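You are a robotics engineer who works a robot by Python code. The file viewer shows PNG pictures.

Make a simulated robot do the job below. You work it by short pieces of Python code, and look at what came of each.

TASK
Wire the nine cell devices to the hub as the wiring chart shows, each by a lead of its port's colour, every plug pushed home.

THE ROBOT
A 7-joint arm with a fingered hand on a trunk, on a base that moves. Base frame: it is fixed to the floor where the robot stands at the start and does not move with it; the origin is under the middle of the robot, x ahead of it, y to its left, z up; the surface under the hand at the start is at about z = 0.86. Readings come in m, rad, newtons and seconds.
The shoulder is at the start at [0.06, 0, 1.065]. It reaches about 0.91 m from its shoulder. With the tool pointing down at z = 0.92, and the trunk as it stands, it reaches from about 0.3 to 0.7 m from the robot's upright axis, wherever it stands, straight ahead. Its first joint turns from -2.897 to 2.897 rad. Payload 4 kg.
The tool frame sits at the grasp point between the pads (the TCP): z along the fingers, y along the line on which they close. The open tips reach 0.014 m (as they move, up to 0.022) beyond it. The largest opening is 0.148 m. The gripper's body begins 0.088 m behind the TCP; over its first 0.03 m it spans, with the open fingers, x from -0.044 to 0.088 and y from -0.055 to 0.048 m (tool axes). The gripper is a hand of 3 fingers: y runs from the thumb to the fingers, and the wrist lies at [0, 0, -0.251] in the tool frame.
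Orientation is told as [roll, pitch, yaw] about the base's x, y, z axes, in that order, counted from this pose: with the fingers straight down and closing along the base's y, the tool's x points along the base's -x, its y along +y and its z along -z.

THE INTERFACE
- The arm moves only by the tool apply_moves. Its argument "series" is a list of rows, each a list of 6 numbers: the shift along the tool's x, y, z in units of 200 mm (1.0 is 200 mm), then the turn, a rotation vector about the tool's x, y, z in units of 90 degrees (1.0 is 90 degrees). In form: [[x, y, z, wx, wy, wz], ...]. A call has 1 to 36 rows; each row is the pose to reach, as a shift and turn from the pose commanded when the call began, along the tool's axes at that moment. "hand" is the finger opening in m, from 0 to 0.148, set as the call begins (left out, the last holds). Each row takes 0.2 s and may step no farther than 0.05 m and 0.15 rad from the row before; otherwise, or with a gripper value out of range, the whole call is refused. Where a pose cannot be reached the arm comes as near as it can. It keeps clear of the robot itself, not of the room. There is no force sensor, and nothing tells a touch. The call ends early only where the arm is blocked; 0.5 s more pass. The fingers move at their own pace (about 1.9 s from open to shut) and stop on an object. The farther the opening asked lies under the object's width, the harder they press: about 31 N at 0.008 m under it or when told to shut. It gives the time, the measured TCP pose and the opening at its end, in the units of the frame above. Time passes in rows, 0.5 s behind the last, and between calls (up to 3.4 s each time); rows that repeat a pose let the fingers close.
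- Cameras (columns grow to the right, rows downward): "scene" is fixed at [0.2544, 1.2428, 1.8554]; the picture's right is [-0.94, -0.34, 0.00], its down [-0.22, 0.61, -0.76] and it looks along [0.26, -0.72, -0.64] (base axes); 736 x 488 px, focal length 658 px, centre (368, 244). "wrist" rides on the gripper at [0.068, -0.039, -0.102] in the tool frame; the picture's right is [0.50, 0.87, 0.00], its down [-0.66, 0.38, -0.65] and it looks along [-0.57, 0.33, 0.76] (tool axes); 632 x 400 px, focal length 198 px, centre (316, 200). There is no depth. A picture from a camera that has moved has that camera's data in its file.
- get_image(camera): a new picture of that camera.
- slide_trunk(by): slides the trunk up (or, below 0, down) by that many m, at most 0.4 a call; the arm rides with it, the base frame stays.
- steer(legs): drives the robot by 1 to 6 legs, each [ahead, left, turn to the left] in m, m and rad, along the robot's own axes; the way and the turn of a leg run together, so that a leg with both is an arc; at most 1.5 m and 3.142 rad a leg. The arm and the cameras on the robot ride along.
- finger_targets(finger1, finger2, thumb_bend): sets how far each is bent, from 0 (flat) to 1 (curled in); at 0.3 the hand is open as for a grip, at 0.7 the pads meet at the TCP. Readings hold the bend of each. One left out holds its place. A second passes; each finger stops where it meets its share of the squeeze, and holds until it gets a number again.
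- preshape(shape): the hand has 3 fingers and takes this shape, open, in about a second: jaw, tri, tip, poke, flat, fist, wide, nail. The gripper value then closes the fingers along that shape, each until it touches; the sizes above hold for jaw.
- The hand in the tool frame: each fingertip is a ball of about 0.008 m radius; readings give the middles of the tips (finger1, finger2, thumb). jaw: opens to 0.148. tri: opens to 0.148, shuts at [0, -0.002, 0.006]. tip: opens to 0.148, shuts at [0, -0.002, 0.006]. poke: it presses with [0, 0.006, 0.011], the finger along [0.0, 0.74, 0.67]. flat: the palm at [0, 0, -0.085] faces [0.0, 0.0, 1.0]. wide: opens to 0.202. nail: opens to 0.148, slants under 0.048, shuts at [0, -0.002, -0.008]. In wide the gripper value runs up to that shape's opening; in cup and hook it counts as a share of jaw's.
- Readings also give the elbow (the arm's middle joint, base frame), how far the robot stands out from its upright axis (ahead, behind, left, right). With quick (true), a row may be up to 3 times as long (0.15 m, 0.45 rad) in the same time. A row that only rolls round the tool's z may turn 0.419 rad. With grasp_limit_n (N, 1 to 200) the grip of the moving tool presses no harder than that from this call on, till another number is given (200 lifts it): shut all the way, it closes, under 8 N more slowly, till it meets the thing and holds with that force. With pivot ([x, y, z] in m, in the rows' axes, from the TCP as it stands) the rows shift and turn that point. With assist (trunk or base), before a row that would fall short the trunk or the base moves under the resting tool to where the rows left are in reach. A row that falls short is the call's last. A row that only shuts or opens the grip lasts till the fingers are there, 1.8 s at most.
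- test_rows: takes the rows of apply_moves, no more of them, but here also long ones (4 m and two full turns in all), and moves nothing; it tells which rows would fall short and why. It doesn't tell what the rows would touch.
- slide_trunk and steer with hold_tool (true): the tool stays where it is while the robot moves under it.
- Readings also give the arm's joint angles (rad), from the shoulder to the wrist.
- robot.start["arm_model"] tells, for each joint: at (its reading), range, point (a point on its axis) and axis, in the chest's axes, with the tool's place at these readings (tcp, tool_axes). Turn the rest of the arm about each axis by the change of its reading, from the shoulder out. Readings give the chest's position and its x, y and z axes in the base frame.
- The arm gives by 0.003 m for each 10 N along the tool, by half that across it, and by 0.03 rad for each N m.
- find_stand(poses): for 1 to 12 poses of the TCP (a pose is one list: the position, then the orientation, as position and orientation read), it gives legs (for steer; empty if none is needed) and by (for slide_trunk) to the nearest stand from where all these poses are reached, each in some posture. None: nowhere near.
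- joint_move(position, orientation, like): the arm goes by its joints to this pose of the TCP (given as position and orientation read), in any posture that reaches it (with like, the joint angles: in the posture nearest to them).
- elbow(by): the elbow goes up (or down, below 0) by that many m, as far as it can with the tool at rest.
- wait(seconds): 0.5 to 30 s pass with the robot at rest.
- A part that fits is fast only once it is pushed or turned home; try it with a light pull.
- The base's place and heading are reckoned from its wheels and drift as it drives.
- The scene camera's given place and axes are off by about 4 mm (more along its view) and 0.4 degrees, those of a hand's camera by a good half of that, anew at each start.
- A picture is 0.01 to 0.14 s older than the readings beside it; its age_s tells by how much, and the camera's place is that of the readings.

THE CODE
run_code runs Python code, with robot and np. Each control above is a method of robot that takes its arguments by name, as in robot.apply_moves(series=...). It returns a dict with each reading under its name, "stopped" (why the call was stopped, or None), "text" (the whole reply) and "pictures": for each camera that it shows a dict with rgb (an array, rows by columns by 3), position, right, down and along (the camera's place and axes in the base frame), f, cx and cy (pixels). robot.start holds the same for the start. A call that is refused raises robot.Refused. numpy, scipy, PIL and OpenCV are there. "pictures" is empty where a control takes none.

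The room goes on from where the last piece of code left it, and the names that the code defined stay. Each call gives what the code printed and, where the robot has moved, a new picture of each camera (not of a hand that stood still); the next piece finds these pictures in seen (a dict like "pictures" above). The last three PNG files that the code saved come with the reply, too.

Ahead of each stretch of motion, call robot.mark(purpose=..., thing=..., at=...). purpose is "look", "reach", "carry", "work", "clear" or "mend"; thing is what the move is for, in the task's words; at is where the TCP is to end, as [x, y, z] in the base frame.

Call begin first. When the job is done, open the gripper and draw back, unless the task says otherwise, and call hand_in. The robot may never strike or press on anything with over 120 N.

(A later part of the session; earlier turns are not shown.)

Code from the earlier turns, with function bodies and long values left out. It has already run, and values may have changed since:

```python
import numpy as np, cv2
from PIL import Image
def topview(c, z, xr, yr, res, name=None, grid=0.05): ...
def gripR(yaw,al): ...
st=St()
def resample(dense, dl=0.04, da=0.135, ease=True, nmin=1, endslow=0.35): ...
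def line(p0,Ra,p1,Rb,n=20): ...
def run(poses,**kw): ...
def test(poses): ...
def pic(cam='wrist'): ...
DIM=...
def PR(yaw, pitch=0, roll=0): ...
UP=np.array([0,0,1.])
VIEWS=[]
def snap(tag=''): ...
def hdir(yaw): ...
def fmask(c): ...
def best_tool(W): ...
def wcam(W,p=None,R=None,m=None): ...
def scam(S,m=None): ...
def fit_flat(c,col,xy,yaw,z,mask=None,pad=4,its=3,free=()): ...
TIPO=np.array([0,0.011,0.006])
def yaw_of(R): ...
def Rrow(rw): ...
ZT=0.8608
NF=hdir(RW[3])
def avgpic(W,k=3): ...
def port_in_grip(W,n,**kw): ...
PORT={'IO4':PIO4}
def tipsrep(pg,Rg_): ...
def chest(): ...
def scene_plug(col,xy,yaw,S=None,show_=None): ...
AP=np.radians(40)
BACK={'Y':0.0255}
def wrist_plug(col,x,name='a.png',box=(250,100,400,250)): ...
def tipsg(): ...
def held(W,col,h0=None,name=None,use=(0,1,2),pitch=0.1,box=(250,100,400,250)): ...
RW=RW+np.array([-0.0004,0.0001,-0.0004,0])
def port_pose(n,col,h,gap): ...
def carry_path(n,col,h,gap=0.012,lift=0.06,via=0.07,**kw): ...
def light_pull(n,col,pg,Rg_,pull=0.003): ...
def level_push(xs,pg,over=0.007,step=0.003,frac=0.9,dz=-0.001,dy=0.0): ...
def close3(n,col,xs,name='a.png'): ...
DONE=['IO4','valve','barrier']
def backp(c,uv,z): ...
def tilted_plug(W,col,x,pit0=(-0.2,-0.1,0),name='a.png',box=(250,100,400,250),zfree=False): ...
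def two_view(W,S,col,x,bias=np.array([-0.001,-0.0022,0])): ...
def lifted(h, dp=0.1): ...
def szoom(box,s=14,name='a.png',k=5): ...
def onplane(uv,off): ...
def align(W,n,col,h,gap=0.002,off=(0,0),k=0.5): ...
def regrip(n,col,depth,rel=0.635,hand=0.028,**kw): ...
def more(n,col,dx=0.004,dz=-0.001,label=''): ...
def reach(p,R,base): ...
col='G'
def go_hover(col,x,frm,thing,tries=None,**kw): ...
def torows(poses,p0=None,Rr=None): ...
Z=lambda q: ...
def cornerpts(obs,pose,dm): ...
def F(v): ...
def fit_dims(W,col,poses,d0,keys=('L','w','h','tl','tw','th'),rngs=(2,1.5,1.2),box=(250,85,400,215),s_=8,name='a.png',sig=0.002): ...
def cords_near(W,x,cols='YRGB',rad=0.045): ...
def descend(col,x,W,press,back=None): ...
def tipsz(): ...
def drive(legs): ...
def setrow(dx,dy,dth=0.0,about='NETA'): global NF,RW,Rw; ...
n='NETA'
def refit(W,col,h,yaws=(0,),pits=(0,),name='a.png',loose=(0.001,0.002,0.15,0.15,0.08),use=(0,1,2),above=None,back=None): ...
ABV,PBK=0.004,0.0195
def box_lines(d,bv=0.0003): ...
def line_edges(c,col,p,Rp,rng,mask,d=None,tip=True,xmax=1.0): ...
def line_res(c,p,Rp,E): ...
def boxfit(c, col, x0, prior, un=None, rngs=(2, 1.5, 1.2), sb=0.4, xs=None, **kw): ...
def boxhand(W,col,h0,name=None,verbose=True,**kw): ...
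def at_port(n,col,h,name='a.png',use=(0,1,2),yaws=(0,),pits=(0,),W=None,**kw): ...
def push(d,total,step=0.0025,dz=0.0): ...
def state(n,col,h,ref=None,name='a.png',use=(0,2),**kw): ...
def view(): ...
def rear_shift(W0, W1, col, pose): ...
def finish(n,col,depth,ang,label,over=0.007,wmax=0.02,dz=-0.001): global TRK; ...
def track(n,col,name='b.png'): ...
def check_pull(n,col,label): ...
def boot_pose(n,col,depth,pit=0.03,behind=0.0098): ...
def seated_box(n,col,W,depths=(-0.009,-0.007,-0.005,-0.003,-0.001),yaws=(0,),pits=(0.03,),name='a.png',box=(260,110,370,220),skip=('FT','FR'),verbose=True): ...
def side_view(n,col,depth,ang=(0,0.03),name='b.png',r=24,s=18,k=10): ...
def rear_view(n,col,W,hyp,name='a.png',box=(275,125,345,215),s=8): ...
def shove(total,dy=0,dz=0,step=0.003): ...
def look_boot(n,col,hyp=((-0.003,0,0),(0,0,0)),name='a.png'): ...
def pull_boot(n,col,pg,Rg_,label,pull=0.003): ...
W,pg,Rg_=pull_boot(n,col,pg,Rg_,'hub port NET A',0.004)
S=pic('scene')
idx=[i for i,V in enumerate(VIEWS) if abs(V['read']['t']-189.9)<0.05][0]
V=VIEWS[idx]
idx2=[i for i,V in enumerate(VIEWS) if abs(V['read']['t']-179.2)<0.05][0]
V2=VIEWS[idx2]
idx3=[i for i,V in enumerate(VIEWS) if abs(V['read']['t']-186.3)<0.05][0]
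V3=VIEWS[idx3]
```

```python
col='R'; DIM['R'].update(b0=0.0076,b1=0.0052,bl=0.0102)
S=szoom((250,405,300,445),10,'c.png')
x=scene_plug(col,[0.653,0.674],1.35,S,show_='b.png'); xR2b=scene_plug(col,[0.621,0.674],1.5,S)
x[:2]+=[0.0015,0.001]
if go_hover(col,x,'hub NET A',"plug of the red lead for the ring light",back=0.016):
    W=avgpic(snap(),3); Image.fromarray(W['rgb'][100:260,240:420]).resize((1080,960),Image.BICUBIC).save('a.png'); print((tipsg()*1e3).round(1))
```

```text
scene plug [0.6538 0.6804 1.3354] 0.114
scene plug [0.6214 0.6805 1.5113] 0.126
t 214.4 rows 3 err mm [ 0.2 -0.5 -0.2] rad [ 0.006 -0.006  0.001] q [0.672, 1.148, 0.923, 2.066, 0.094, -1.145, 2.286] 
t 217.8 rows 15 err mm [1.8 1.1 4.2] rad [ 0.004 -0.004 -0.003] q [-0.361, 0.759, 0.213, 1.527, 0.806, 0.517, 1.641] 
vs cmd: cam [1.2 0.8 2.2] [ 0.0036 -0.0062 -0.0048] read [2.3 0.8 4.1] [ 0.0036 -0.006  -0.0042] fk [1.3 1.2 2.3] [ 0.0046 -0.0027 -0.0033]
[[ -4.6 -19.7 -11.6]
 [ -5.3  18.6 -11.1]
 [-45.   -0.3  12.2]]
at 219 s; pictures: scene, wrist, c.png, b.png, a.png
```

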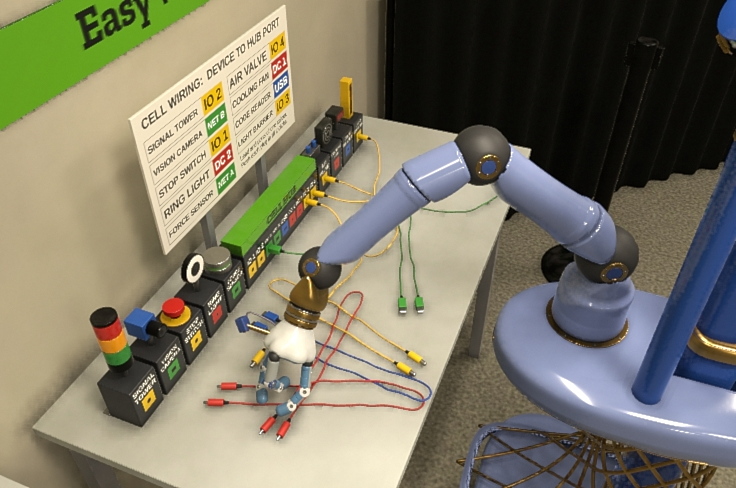

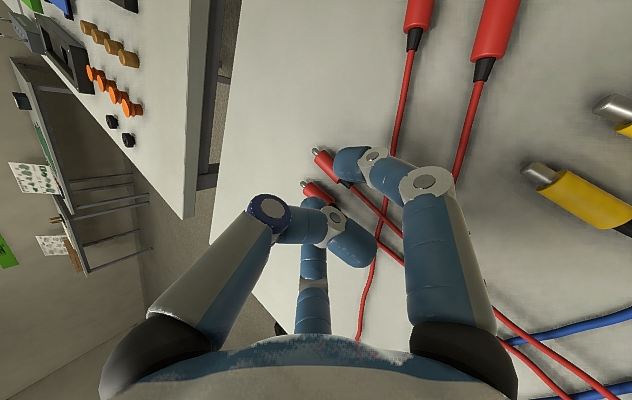

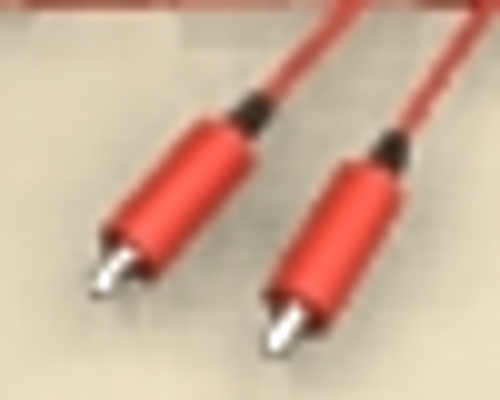

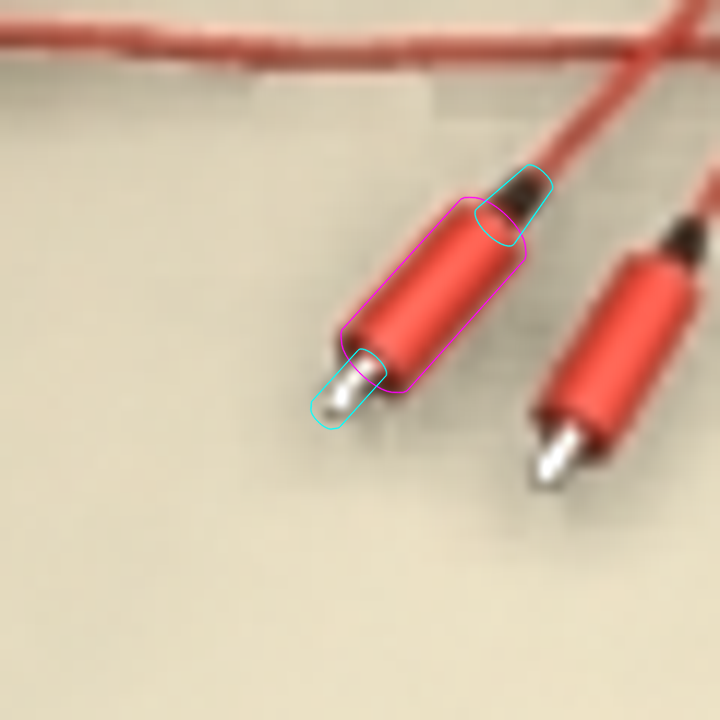

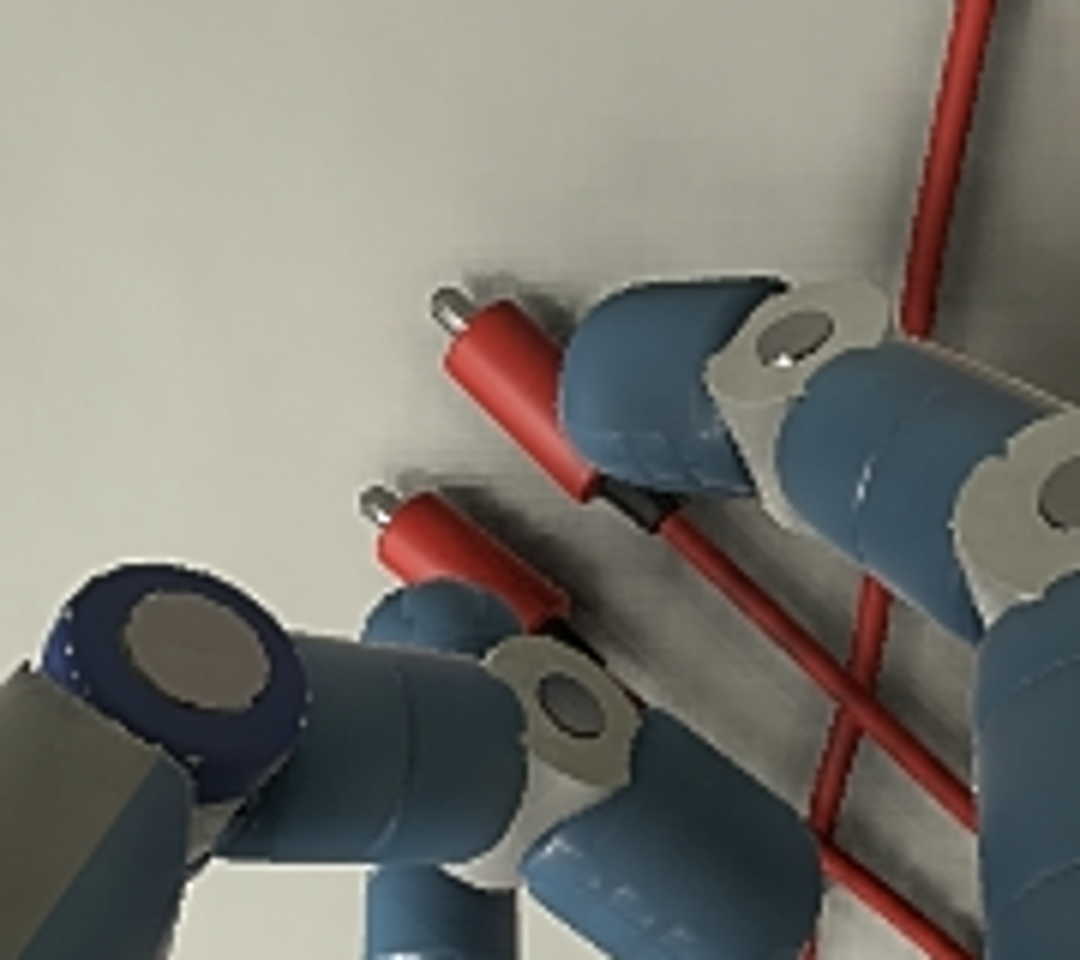

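```python
x,W=wrist_plug(col,x,name=None); c=wcam(W); xb_,_=fit_flat(c,col,xR2b[:2]+[0.0015,0.001],xR2b[2],ZT+0.006,mask=fmask(c))
d0=dict(DIM['R'],w=0.012,h=0.012,tl=0.010)
v=fit_dims(W,'R',[x,xb_[:3]],d0,keys=('L','w','tl','tw'),rngs=(3,2,1.5,1.2),box=(280,130,400,240),s_=9)
Wa=avgpic(W,6); g=(255*(Wa['rgb']/255.)**0.7).astype(np.uint8); Image.fromarray(g[200:300,350:420]).resize((70*10,100*10),Image.BICUBIC).save('b.png')
ims=[pic('scene')['rgb'] for _ in range(16)]; A=np.mean(ims,0)
Image.fromarray(np.clip(cv2.resize(A[370:420,275:335],None,fx=18,fy=18,interpolation=cv2.INTER_CUBIC),0,255).astype(np.uint8)).save('c.png')
```

```text
vs cmd: cam [1.2 0.8 2.2] [ 0.0036 -0.0062 -0.0048] read [2.3 0.8 4.1] [ 0.0036 -0.006  -0.0042] fk [1.3 1.2 2.3] [ 0.0046 -0.0027 -0.0033]
wrist plug [0.6532 0.6838 1.3233] 0.124 edges [0.6532 0.6837 1.3321] 57 0.32
[0.6533 0.6835 1.3376 0.6205 0.6837 1.5163] {'L': np.float64(28.59), 'w': np.float64(13.52), 'tl': np.float64(8.15), 'tw': np.float64(5.11)} [0.22 0.1  0.17 0.18] [59, 45] [np.float64(0.21), np.float64(0.24)]
at 219 s; pictures: a.png, b.png, c.png
```

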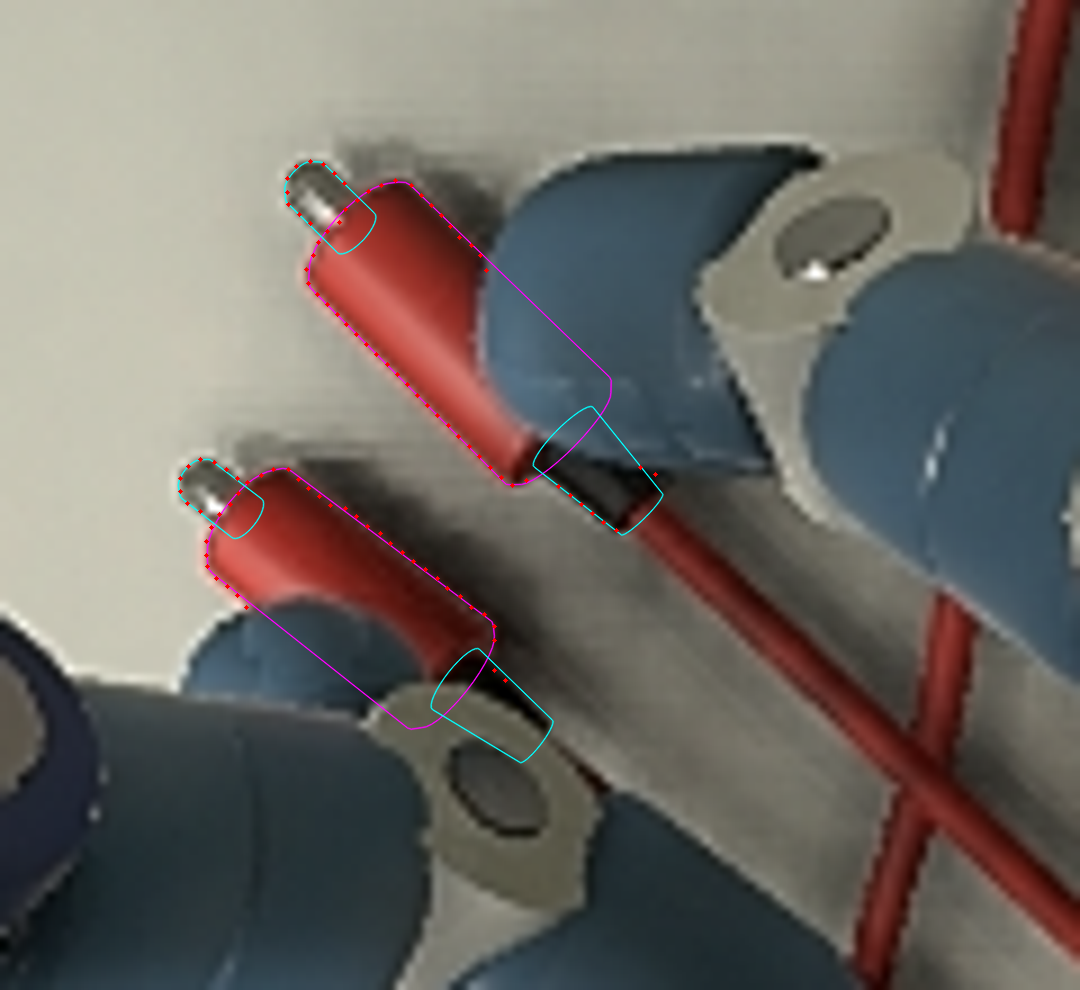

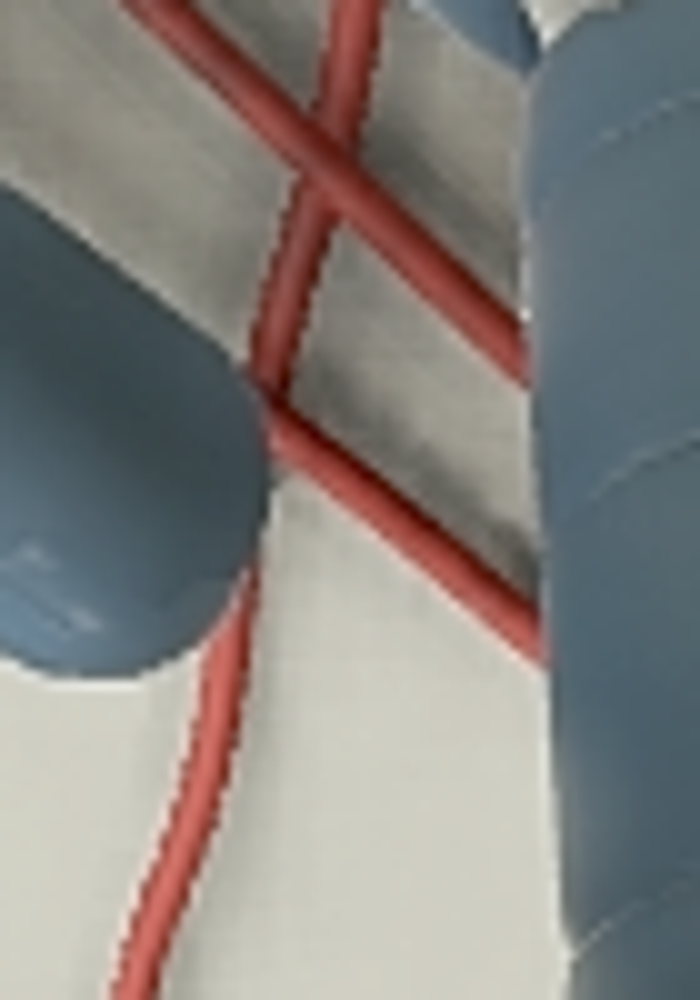

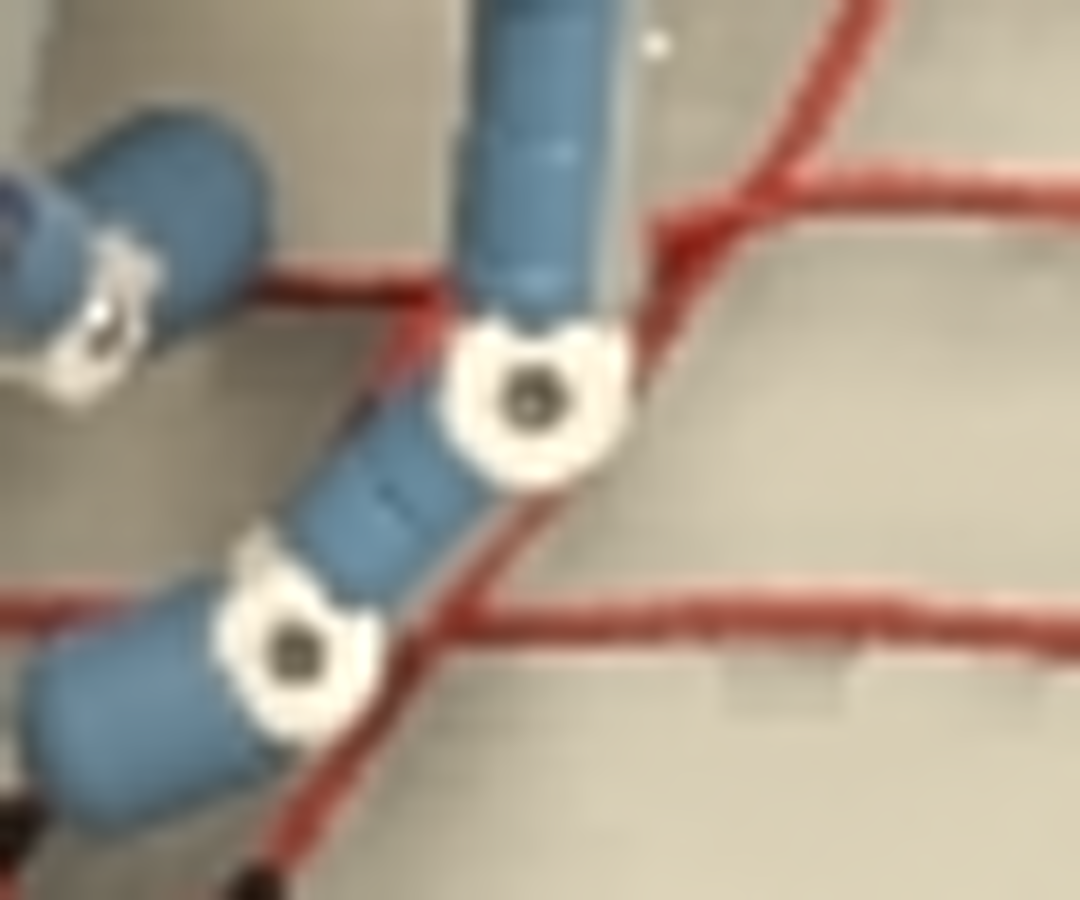

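```python
DIM['R'].update(L=0.0283,w=0.0134,h=0.0134,tl=0.0085,tw=0.0052,th=0.0052); x=v[:3].copy(); BACK['R']=0.0245
def descend(col,x,W,press,back=None,kz=0.5):
    pb,Rb=best_tool(W); lag=(pb-st.p)*[0.5,0.5,kz]
    Rg=gripR(x[2],AP); g=np.r_[x[:2],ZT+press]-(back or BACK[col])*hdir(x[2]); p1=g-Rg@TIPO-lag
    hgt=st.p[2]-p1[2]; top=min(0.018,hgt); pm=p1+top*UP-0.001*hdir(x[2])
    path=resample(line(st.p,st.R,pm,Rg),dl=0.012,da=0.1,ease=False)+[(p1+0.45*top*UP,Rg),(p1+0.11*top*UP,Rg),(p1,Rg)]
    r=run(path); tipsz()
    W=view(); pb,Rb=best_tool(W); print('true press',round(((pb+Rb@TIPO)[2]-ZT)*1e3,1),'side',round(((pb+Rb@TIPO-g)@hdir(x[2]+np.pi/2))*1e3,1)); return (pb+Rb@TIPO)[2]-ZT
def pinch(col,num,name='a.png',h0=None):
    global ABV,PBK
    st.last=robot.finger_targets(finger1=num,finger2=num); tipsz()
    W=avgpic(snap(),2); t=tipsg()[:2].mean(0); ABV=0.002
    h,E=held(W,col,name=None if DIM[col]['kind']=='box' else name,pitch=0.0 if DIM[col]['kind']=='box' else 0.03)
    if DIM[col]['kind']=='box': h,E=boxhand(W,col,h,name=name)
    q=(t-h[:3])@PR(*h[3:]); ABV,PBK=q[2],-q[0]
    return h
robot.mark(purpose='reach',thing="plug of the red lead for the ring light",at=(np.r_[x[:2],ZT+0.0045]-BACK[col]*hdir(x[2])-gripR(x[2],AP)@TIPO).tolist())
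pr=descend(col,x,W,0.004)
if pr<0.0062: h=pinch(col,0.725)
```

```text
t 220.6 rows 5 err mm [ 1.7 -0.3  7.8] rad [ 0.006  0.002 -0.006] q [-0.36, 0.831, 0.241, 1.511, 0.829, 0.464, 1.595] 
tips [[-4.6, -19.7, -11.6], [0.7, 15.8, -3.6]] above table [10.  18.2] [0.62, 0.67, 1.0]
true press 10.4 side -0.6
at 221 s; pictures: scene, wrist
```

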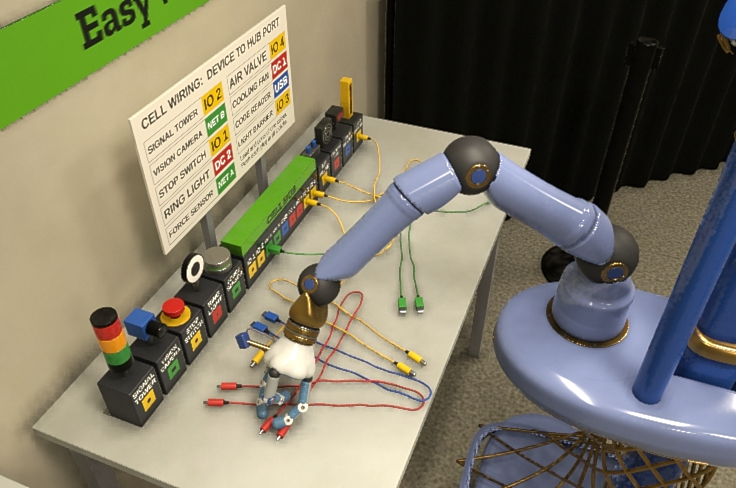

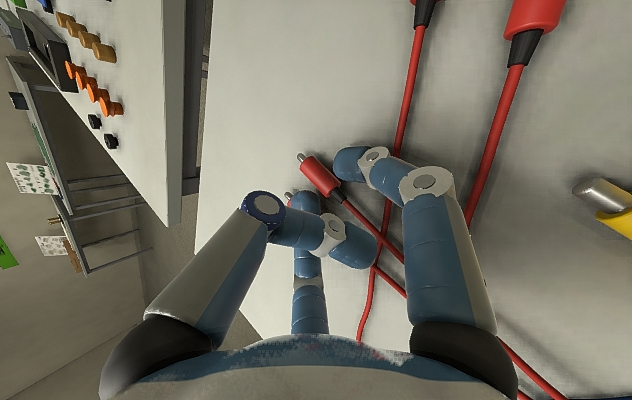

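```python
robot.mark(purpose='mend',thing="slide the twin red plug aside",at=(st.p+0.009*UP).tolist())
run([(st.p+0.005*UP,st.R),(st.p+0.009*UP,st.R)]); tipsz()
st.last=robot.finger_targets(finger2=0.51); tipsz()
S=szoom((245,385,325,450),14,'a.png'); xb_=scene_plug(col,xR2b[:2]-[0.005,0],xR2b[2],S)
```

```text
t 221.5 rows 2 err mm [2.3 0.8 1.9] rad [ 0.004 -0.004 -0.007] q [-0.365, 0.822, 0.236, 1.511, 0.827, 0.466, 1.606] 
tips [[-4.6, -19.7, -11.6], [-2.8, 17.3, -8.1]] above table [13.2 16.6] [0.62, 0.65, 1.0]
tips [[-4.6, -19.7, -11.6], [-17.5, 36.6, -16.9]] above table [14.   8.5] [0.62, 0.51, 1.0]
scene plug [0.6117 0.6742 1.9936] 0.67
at 223 s; pictures: scene, wrist, a.png
```

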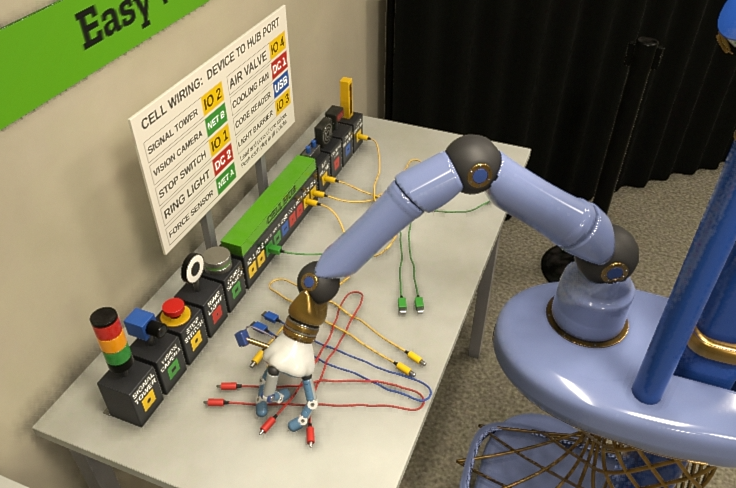

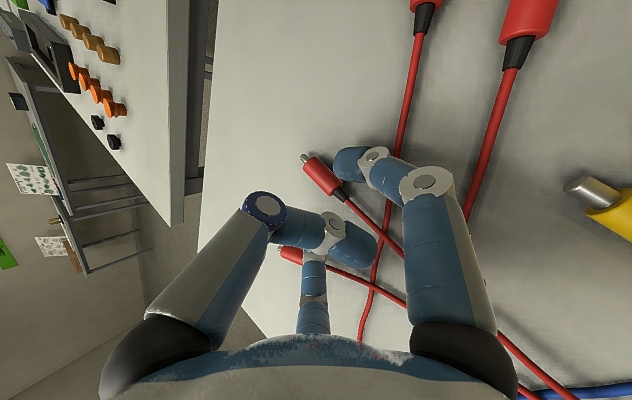

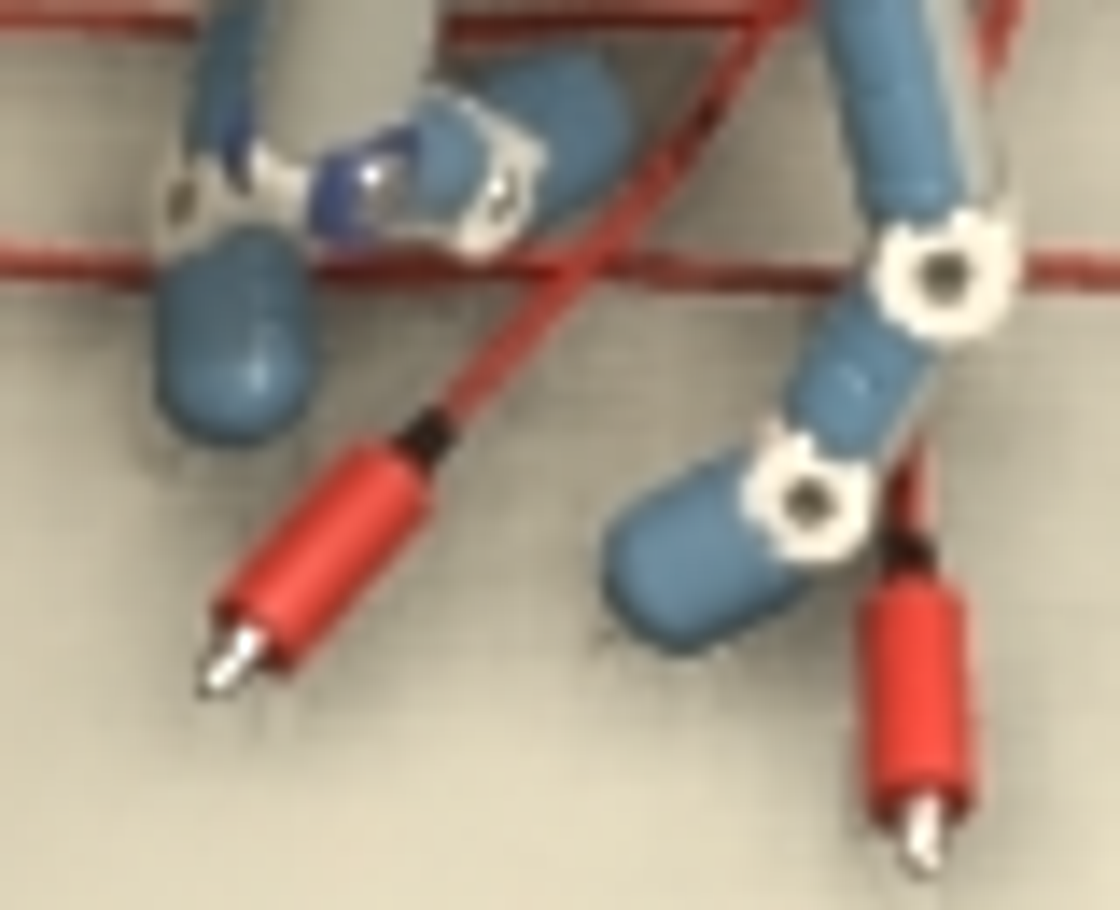

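```python
import inspect
S=robot.get_image(camera='scene')['pictures']['scene']; Wp=robot.get_image(camera='wrist')['pictures']['wrist']
Image.fromarray(S['rgb']).resize((1472,976),Image.LANCZOS).save('a.png')
Image.fromarray(Wp['rgb']).resize((1264,800),Image.LANCZOS).save('b.png')
print(st.p,st.last['bend'],x,col); tipsz()
```

```text
[0.64776135 0.66368323 0.88377664] [0.62, 0.51, 1.0] [0.65330243 0.68352272 1.3376194 ] R
tips [[-4.6, -19.7, -11.6], [-17.5, 36.6, -16.9]] above table [14.   8.5] [0.62, 0.51, 1.0]
at 223 s; pictures: a.png, b.png
```

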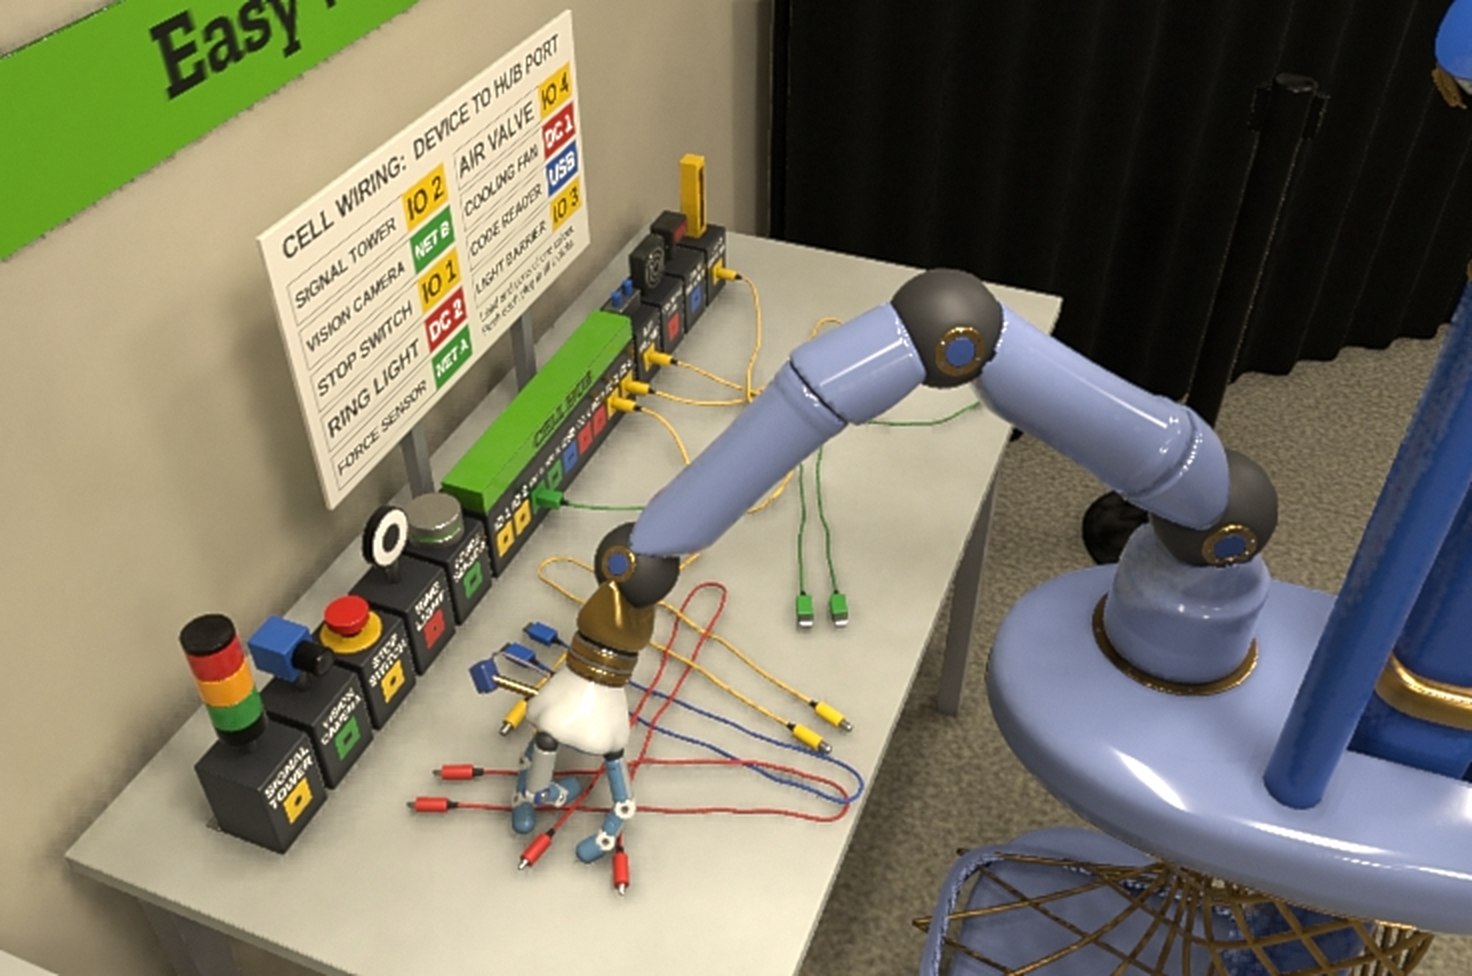

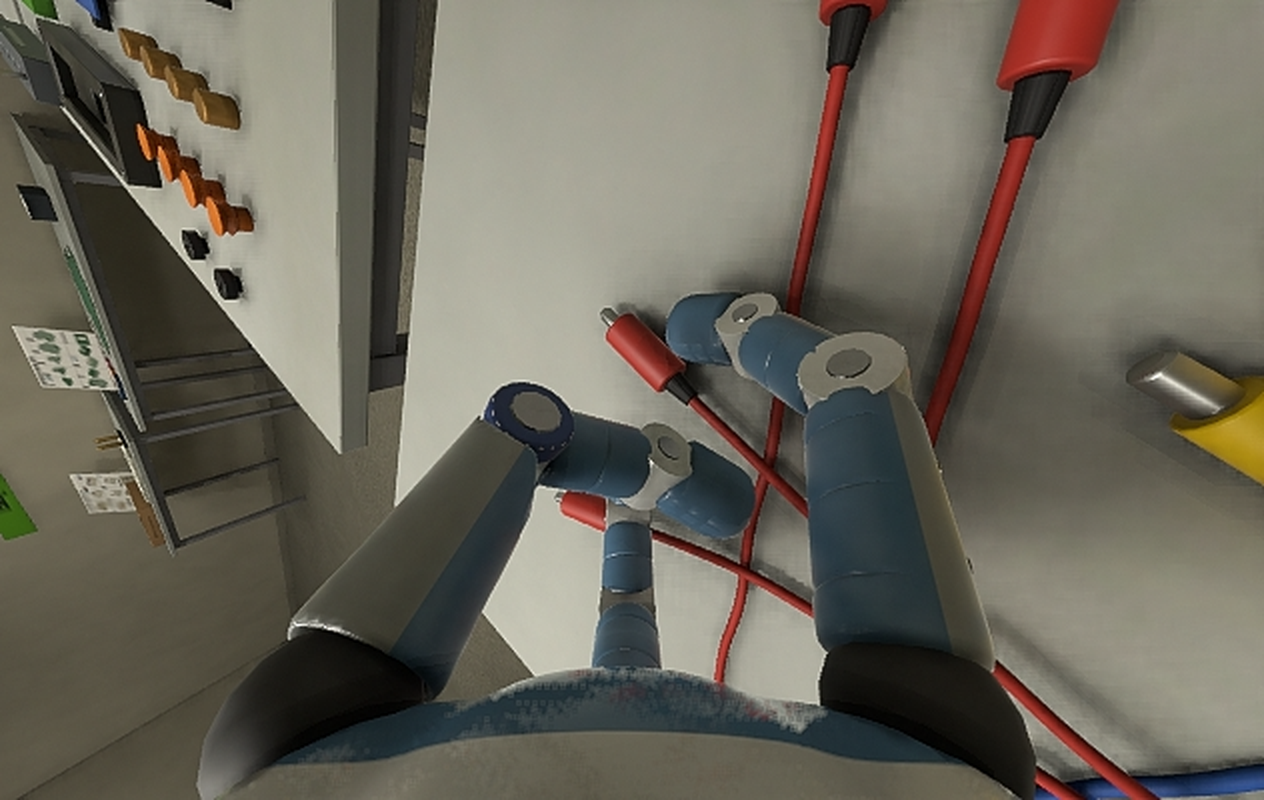

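```python
robot.mark(purpose='reach',thing='red plug for DC 2',at=(st.p-0.009*UP).tolist())
st.last=robot.finger_targets(finger2=0.622); tipsz()
x,W=wrist_plug(col,x); cords_near(W,x)
print(x)
```

```text
tips [[-4.6, -19.7, -11.6], [-6.0, 20.3, -12.3]] above table [13.6 12.7] [0.62, 0.62, 1.0]
vs cmd: cam [0.6 0.5 1.7] [ 0.0062 -0.007  -0.0076] read [ 2.7 -0.4  2.3] [ 0.0055 -0.0023 -0.0064] fk [ 1.1 -1.   2.9] [ 0.0044 -0.0059 -0.0057]
wrist plug [0.6541 0.6823 1.3195] 0.143 edges [0.6541 0.6826 1.3372] 80 0.38
[('R', -65, [-17.0, -10.0]), ('R', -55, [-20.0, -16.0]), ('R', -45, [-44.0, -42.0]), ('R', -35, [-45.0, -43.0]), ('R', -25, [9.0, 11.0]), ('R', -15, [9.0, 10.0]), ('R', -5, [9.0, 11.0]), ('R', 5, [9.0, 11.0])]
[0.65411041 0.68245184 1.32835339]
at 224 s; pictures: scene, wrist, a.png
```

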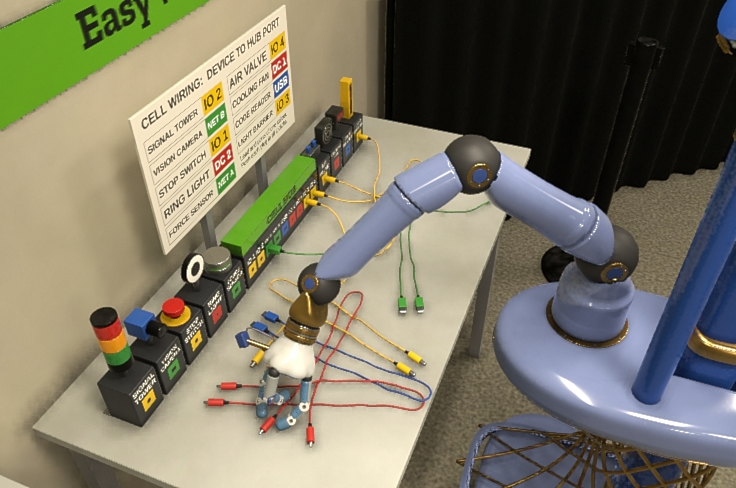

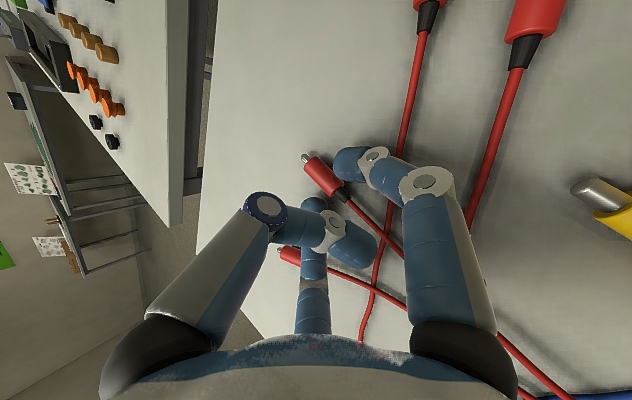

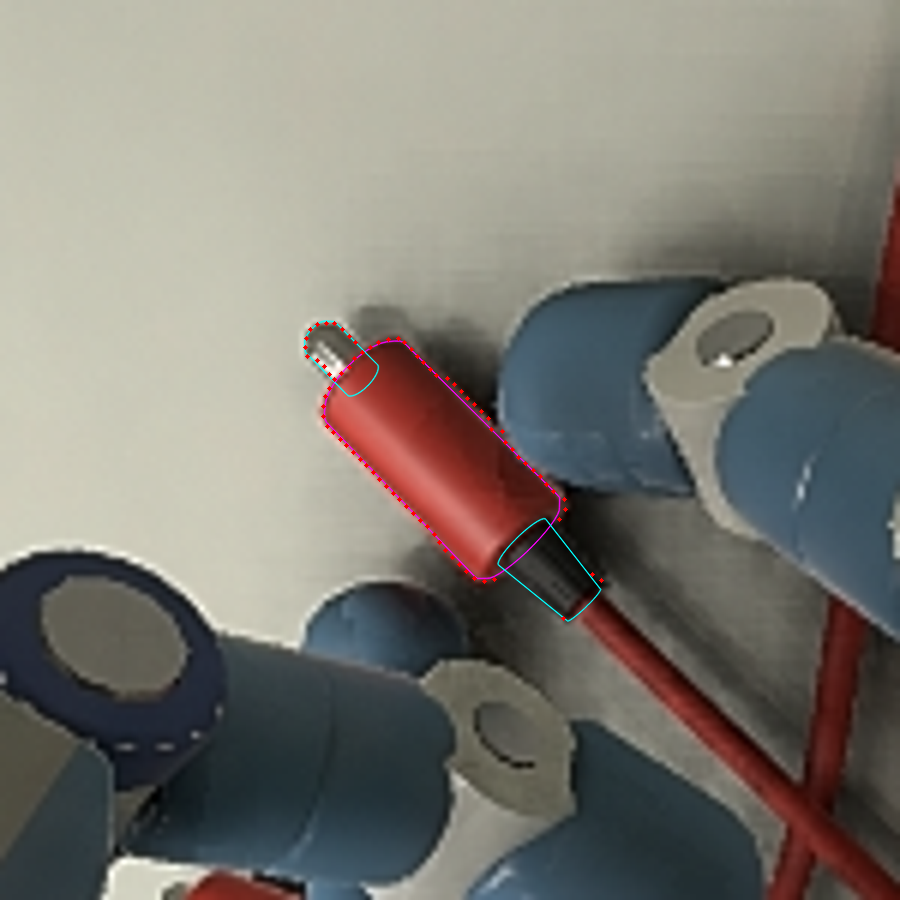

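```python
tp=descend(col,x,W,0.004)
if 0.002<tp<0.0062:
    h=pinch(col,0.725); print(h)
```

```text
t 225.6 rows 4 err mm [ 2.3 -1.9  4.5] rad [ 0.006 -0.005  0.003] q [-0.356, 0.836, 0.246, 1.513, 0.833, 0.452, 1.585] 
tips [[-5.0, -18.7, -10.3], [-4.0, 20.0, -9.8]] above table [8.5 8.9] [0.63, 0.63, 1.0]
true press 7.3 side -1.4
at 226 s; pictures: scene, wrist
```

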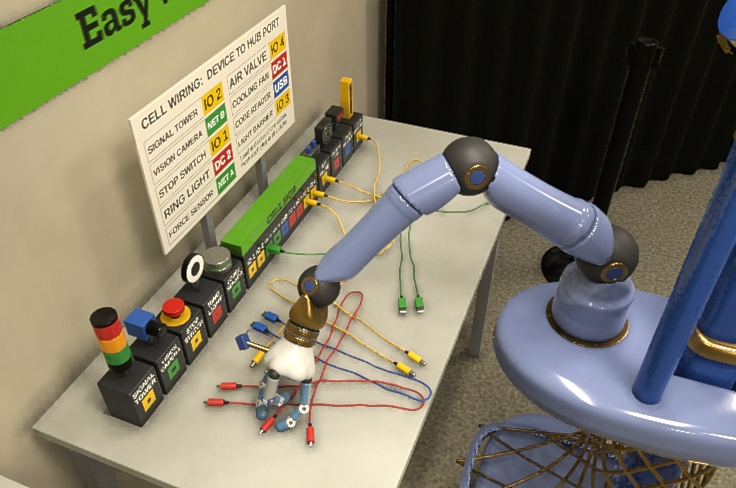

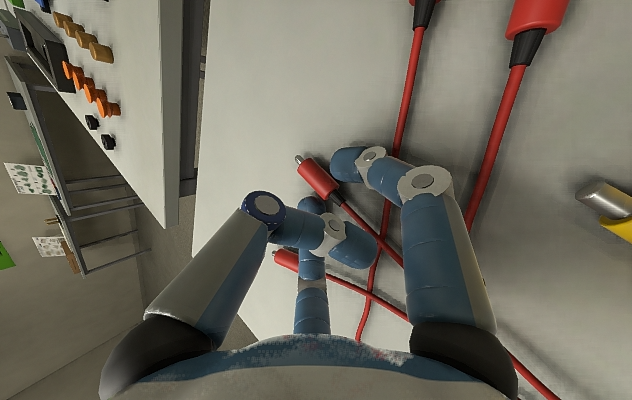

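```python
run([(st.p-0.0035*UP+0.001*hdir(x[2]+np.pi/2),st.R)]); tipsz()
W=view(); pb,Rb=best_tool(W); g=np.r_[x[:2],ZT]-BACK[col]*hdir(x[2]); tp=(pb+Rb@TIPO)[2]-ZT
print('true press',round(tp*1e3,1),'side',((pb+Rb@TIPO-g)@hdir(x[2]+np.pi/2))*1e3,'along',((pb+Rb@TIPO-g)@hdir(x[2]))*1e3)
if 0.002<tp<0.0062:
    h=pinch(col,0.725); print(h)
```

```text
t 226.3 rows 1 err mm [ 2.2 -1.1  5.1] rad [ 0.008 -0.004  0.003] q [-0.353, 0.84, 0.253, 1.518, 0.838, 0.443, 1.576] 
tips [[-2.9, -19.0, -8.0], [-3.3, 19.0, -7.8]] above table [7.9 8. ] [0.64, 0.64, 1.0]
true press 4.5 side -0.07777826923378313 along -0.5389215476333464
tips [[1.0, -13.5, -8.4], [-0.6, 12.7, -8.2]] above table [9.4 9.5] [0.66, 0.66, 1.0]
vs cmd: cam [ 1.6 -0.   5.1] [ 0.009  -0.0081  0.0021] read [ 2.2 -1.2  6.8] [ 0.0079 -0.005   0.0029] fk [ 1.3 -0.7  6.1] [ 0.0083 -0.0055  0.0013]
in hand mm [20.67 -0.06 -9.3 ] ypr [ 0.01  -0.018 -0.   ] sd [0.32 0.43 0.72] [0.015 0.027 0.001] n 76 rms 0.4
pinch behind front 20.5 tips above axis 0.6
[ 0.02067372 -0.00006239 -0.0092963   0.01030677 -0.01796532 -0.00000023]
at 228 s; pictures: scene, wrist, a.png
```

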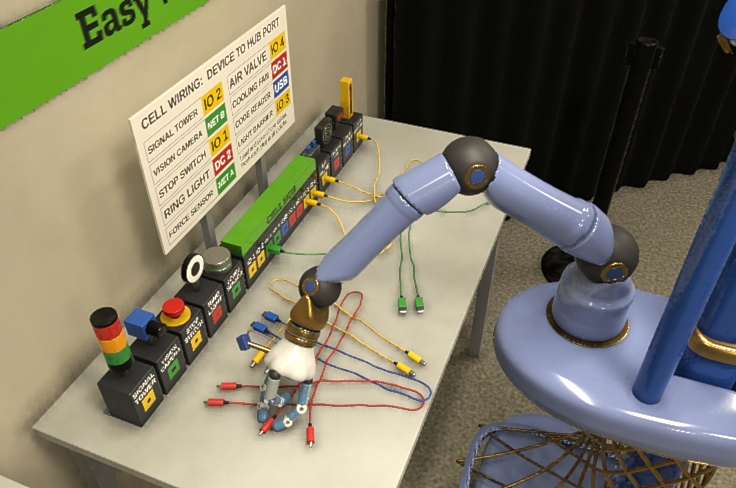

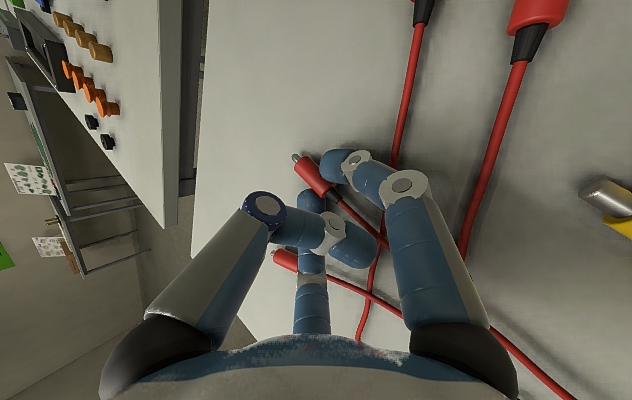

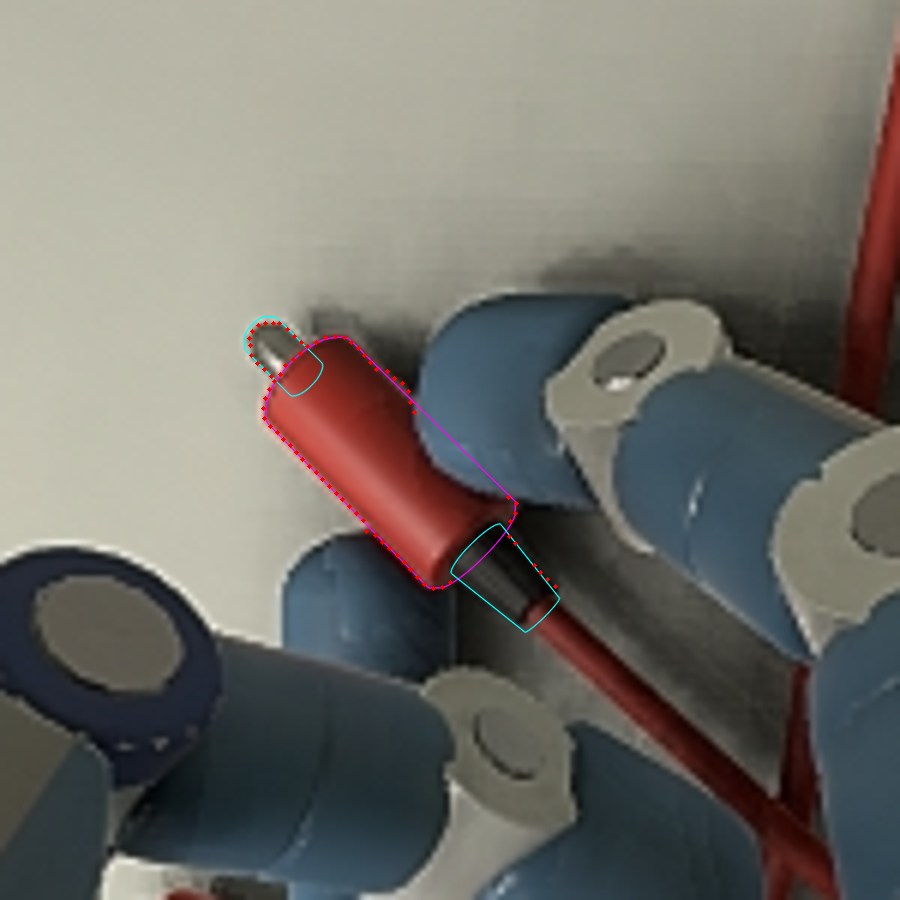

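```python
n='DC2'; hl=lifted(h,0.07); path=carry_path(n,col,hl); test(path)
for p,R in path: print(p.round(3),round(yaw_of(R),2))
```

```text
every row is in reach
fingertips at the last pose, as now bent (base frame): [[0.795, 0.106, 0.902], [0.794, 0.134, 0.902], [0.75, 0.123, 0.925]]
[0.648 0.656 0.891] 1.32
[0.653 0.624 0.911] 1.21
[0.659 0.587 0.921] 1.1
[0.665 0.55  0.927] 0.99
[0.672 0.512 0.932] 0.89
[0.679 0.474 0.934] 0.79
[0.686 0.437 0.936] 0.69
[0.693 0.399 0.936] 0.59
[0.701 0.362 0.936] 0.5
[0.71  0.324 0.935] 0.4
[0.719 0.287 0.933] 0.31
[0.729 0.25  0.93 ] 0.22
[0.74  0.213 0.927] 0.13
[0.752 0.177 0.923] 0.04
[0.769 0.143 0.918] -0.04
[0.786 0.123 0.913] -0.05
[0.794 0.12  0.91 ] -0.05
at 228 s; pictures: scene, wrist
```

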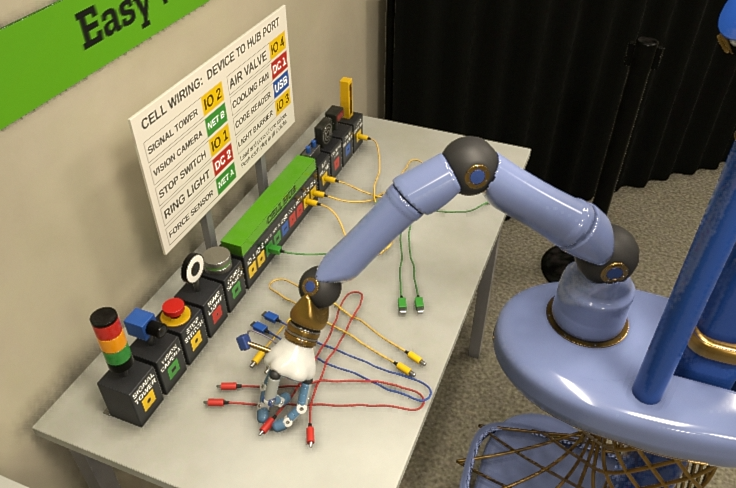

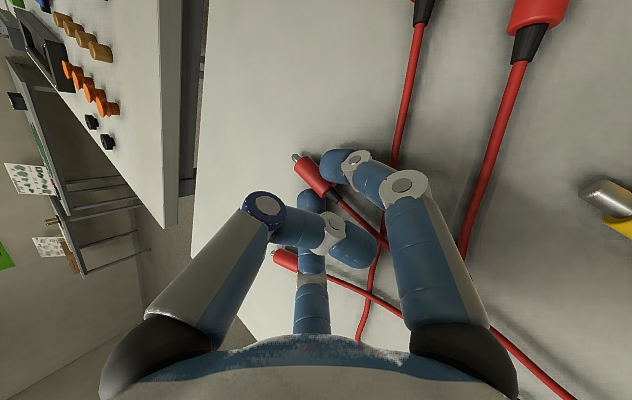

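```python
robot.mark(purpose='carry',thing='red plug to DC 2',at=path[-1][0].tolist())
run(path); tipsz()
W,h,d,a,xp=at_port(n,col,hl,pits=(-0.1,0,0.1))
```

```text
t 231.7 rows 17 err mm [-0.3  0.6  0.5] rad [ 0.003  0.    -0.003] q [-0.03, 0.73, -0.37, 1.583, 0.962, 0.391, 2.192] 
tips [[-3.4, -17.6, -15.0], [-3.9, 20.4, -15.3]] above table [35.1 34.9] [0.62, 0.6, 1.0]
vs cmd: cam [-2.2 -2.   0.8] [ 0.002  -0.0005 -0.0038] read [-0.3  0.6  0.5] [ 0.0025  0.0001 -0.0028] fk [-0.2 -1.2  0. ] [ 0.0022  0.0004 -0.0046]
in hand 4.8 6 [ 16.5   1.5 -11.3] [0.004 0.206 0.   ]
in hand 3.7 5 [ 18.6   1.4 -14.7] [-0.001  0.054  0.   ]
port DC2 [0.8352 0.1178 0.9009] rot [ 0.0002  0.004  -0.0001] sq 0.03003 sd [0.1  0.07 0.17 2.45 2.41 1.61 0.05] n {'NETB': 0, 'USB': 0, 'DC1': 31, 'DC2': 36, 'IO3': 19, 'IO4': 8} rms px 0.23
tip vs hole mm (in,left,up) [-17.11   1.62  -1.26] body front [-25.5    1.7   -2.59] yaw,pitch,roll [-0.01   0.158  0.002]
at 232 s; pictures: scene, wrist, a.png
```

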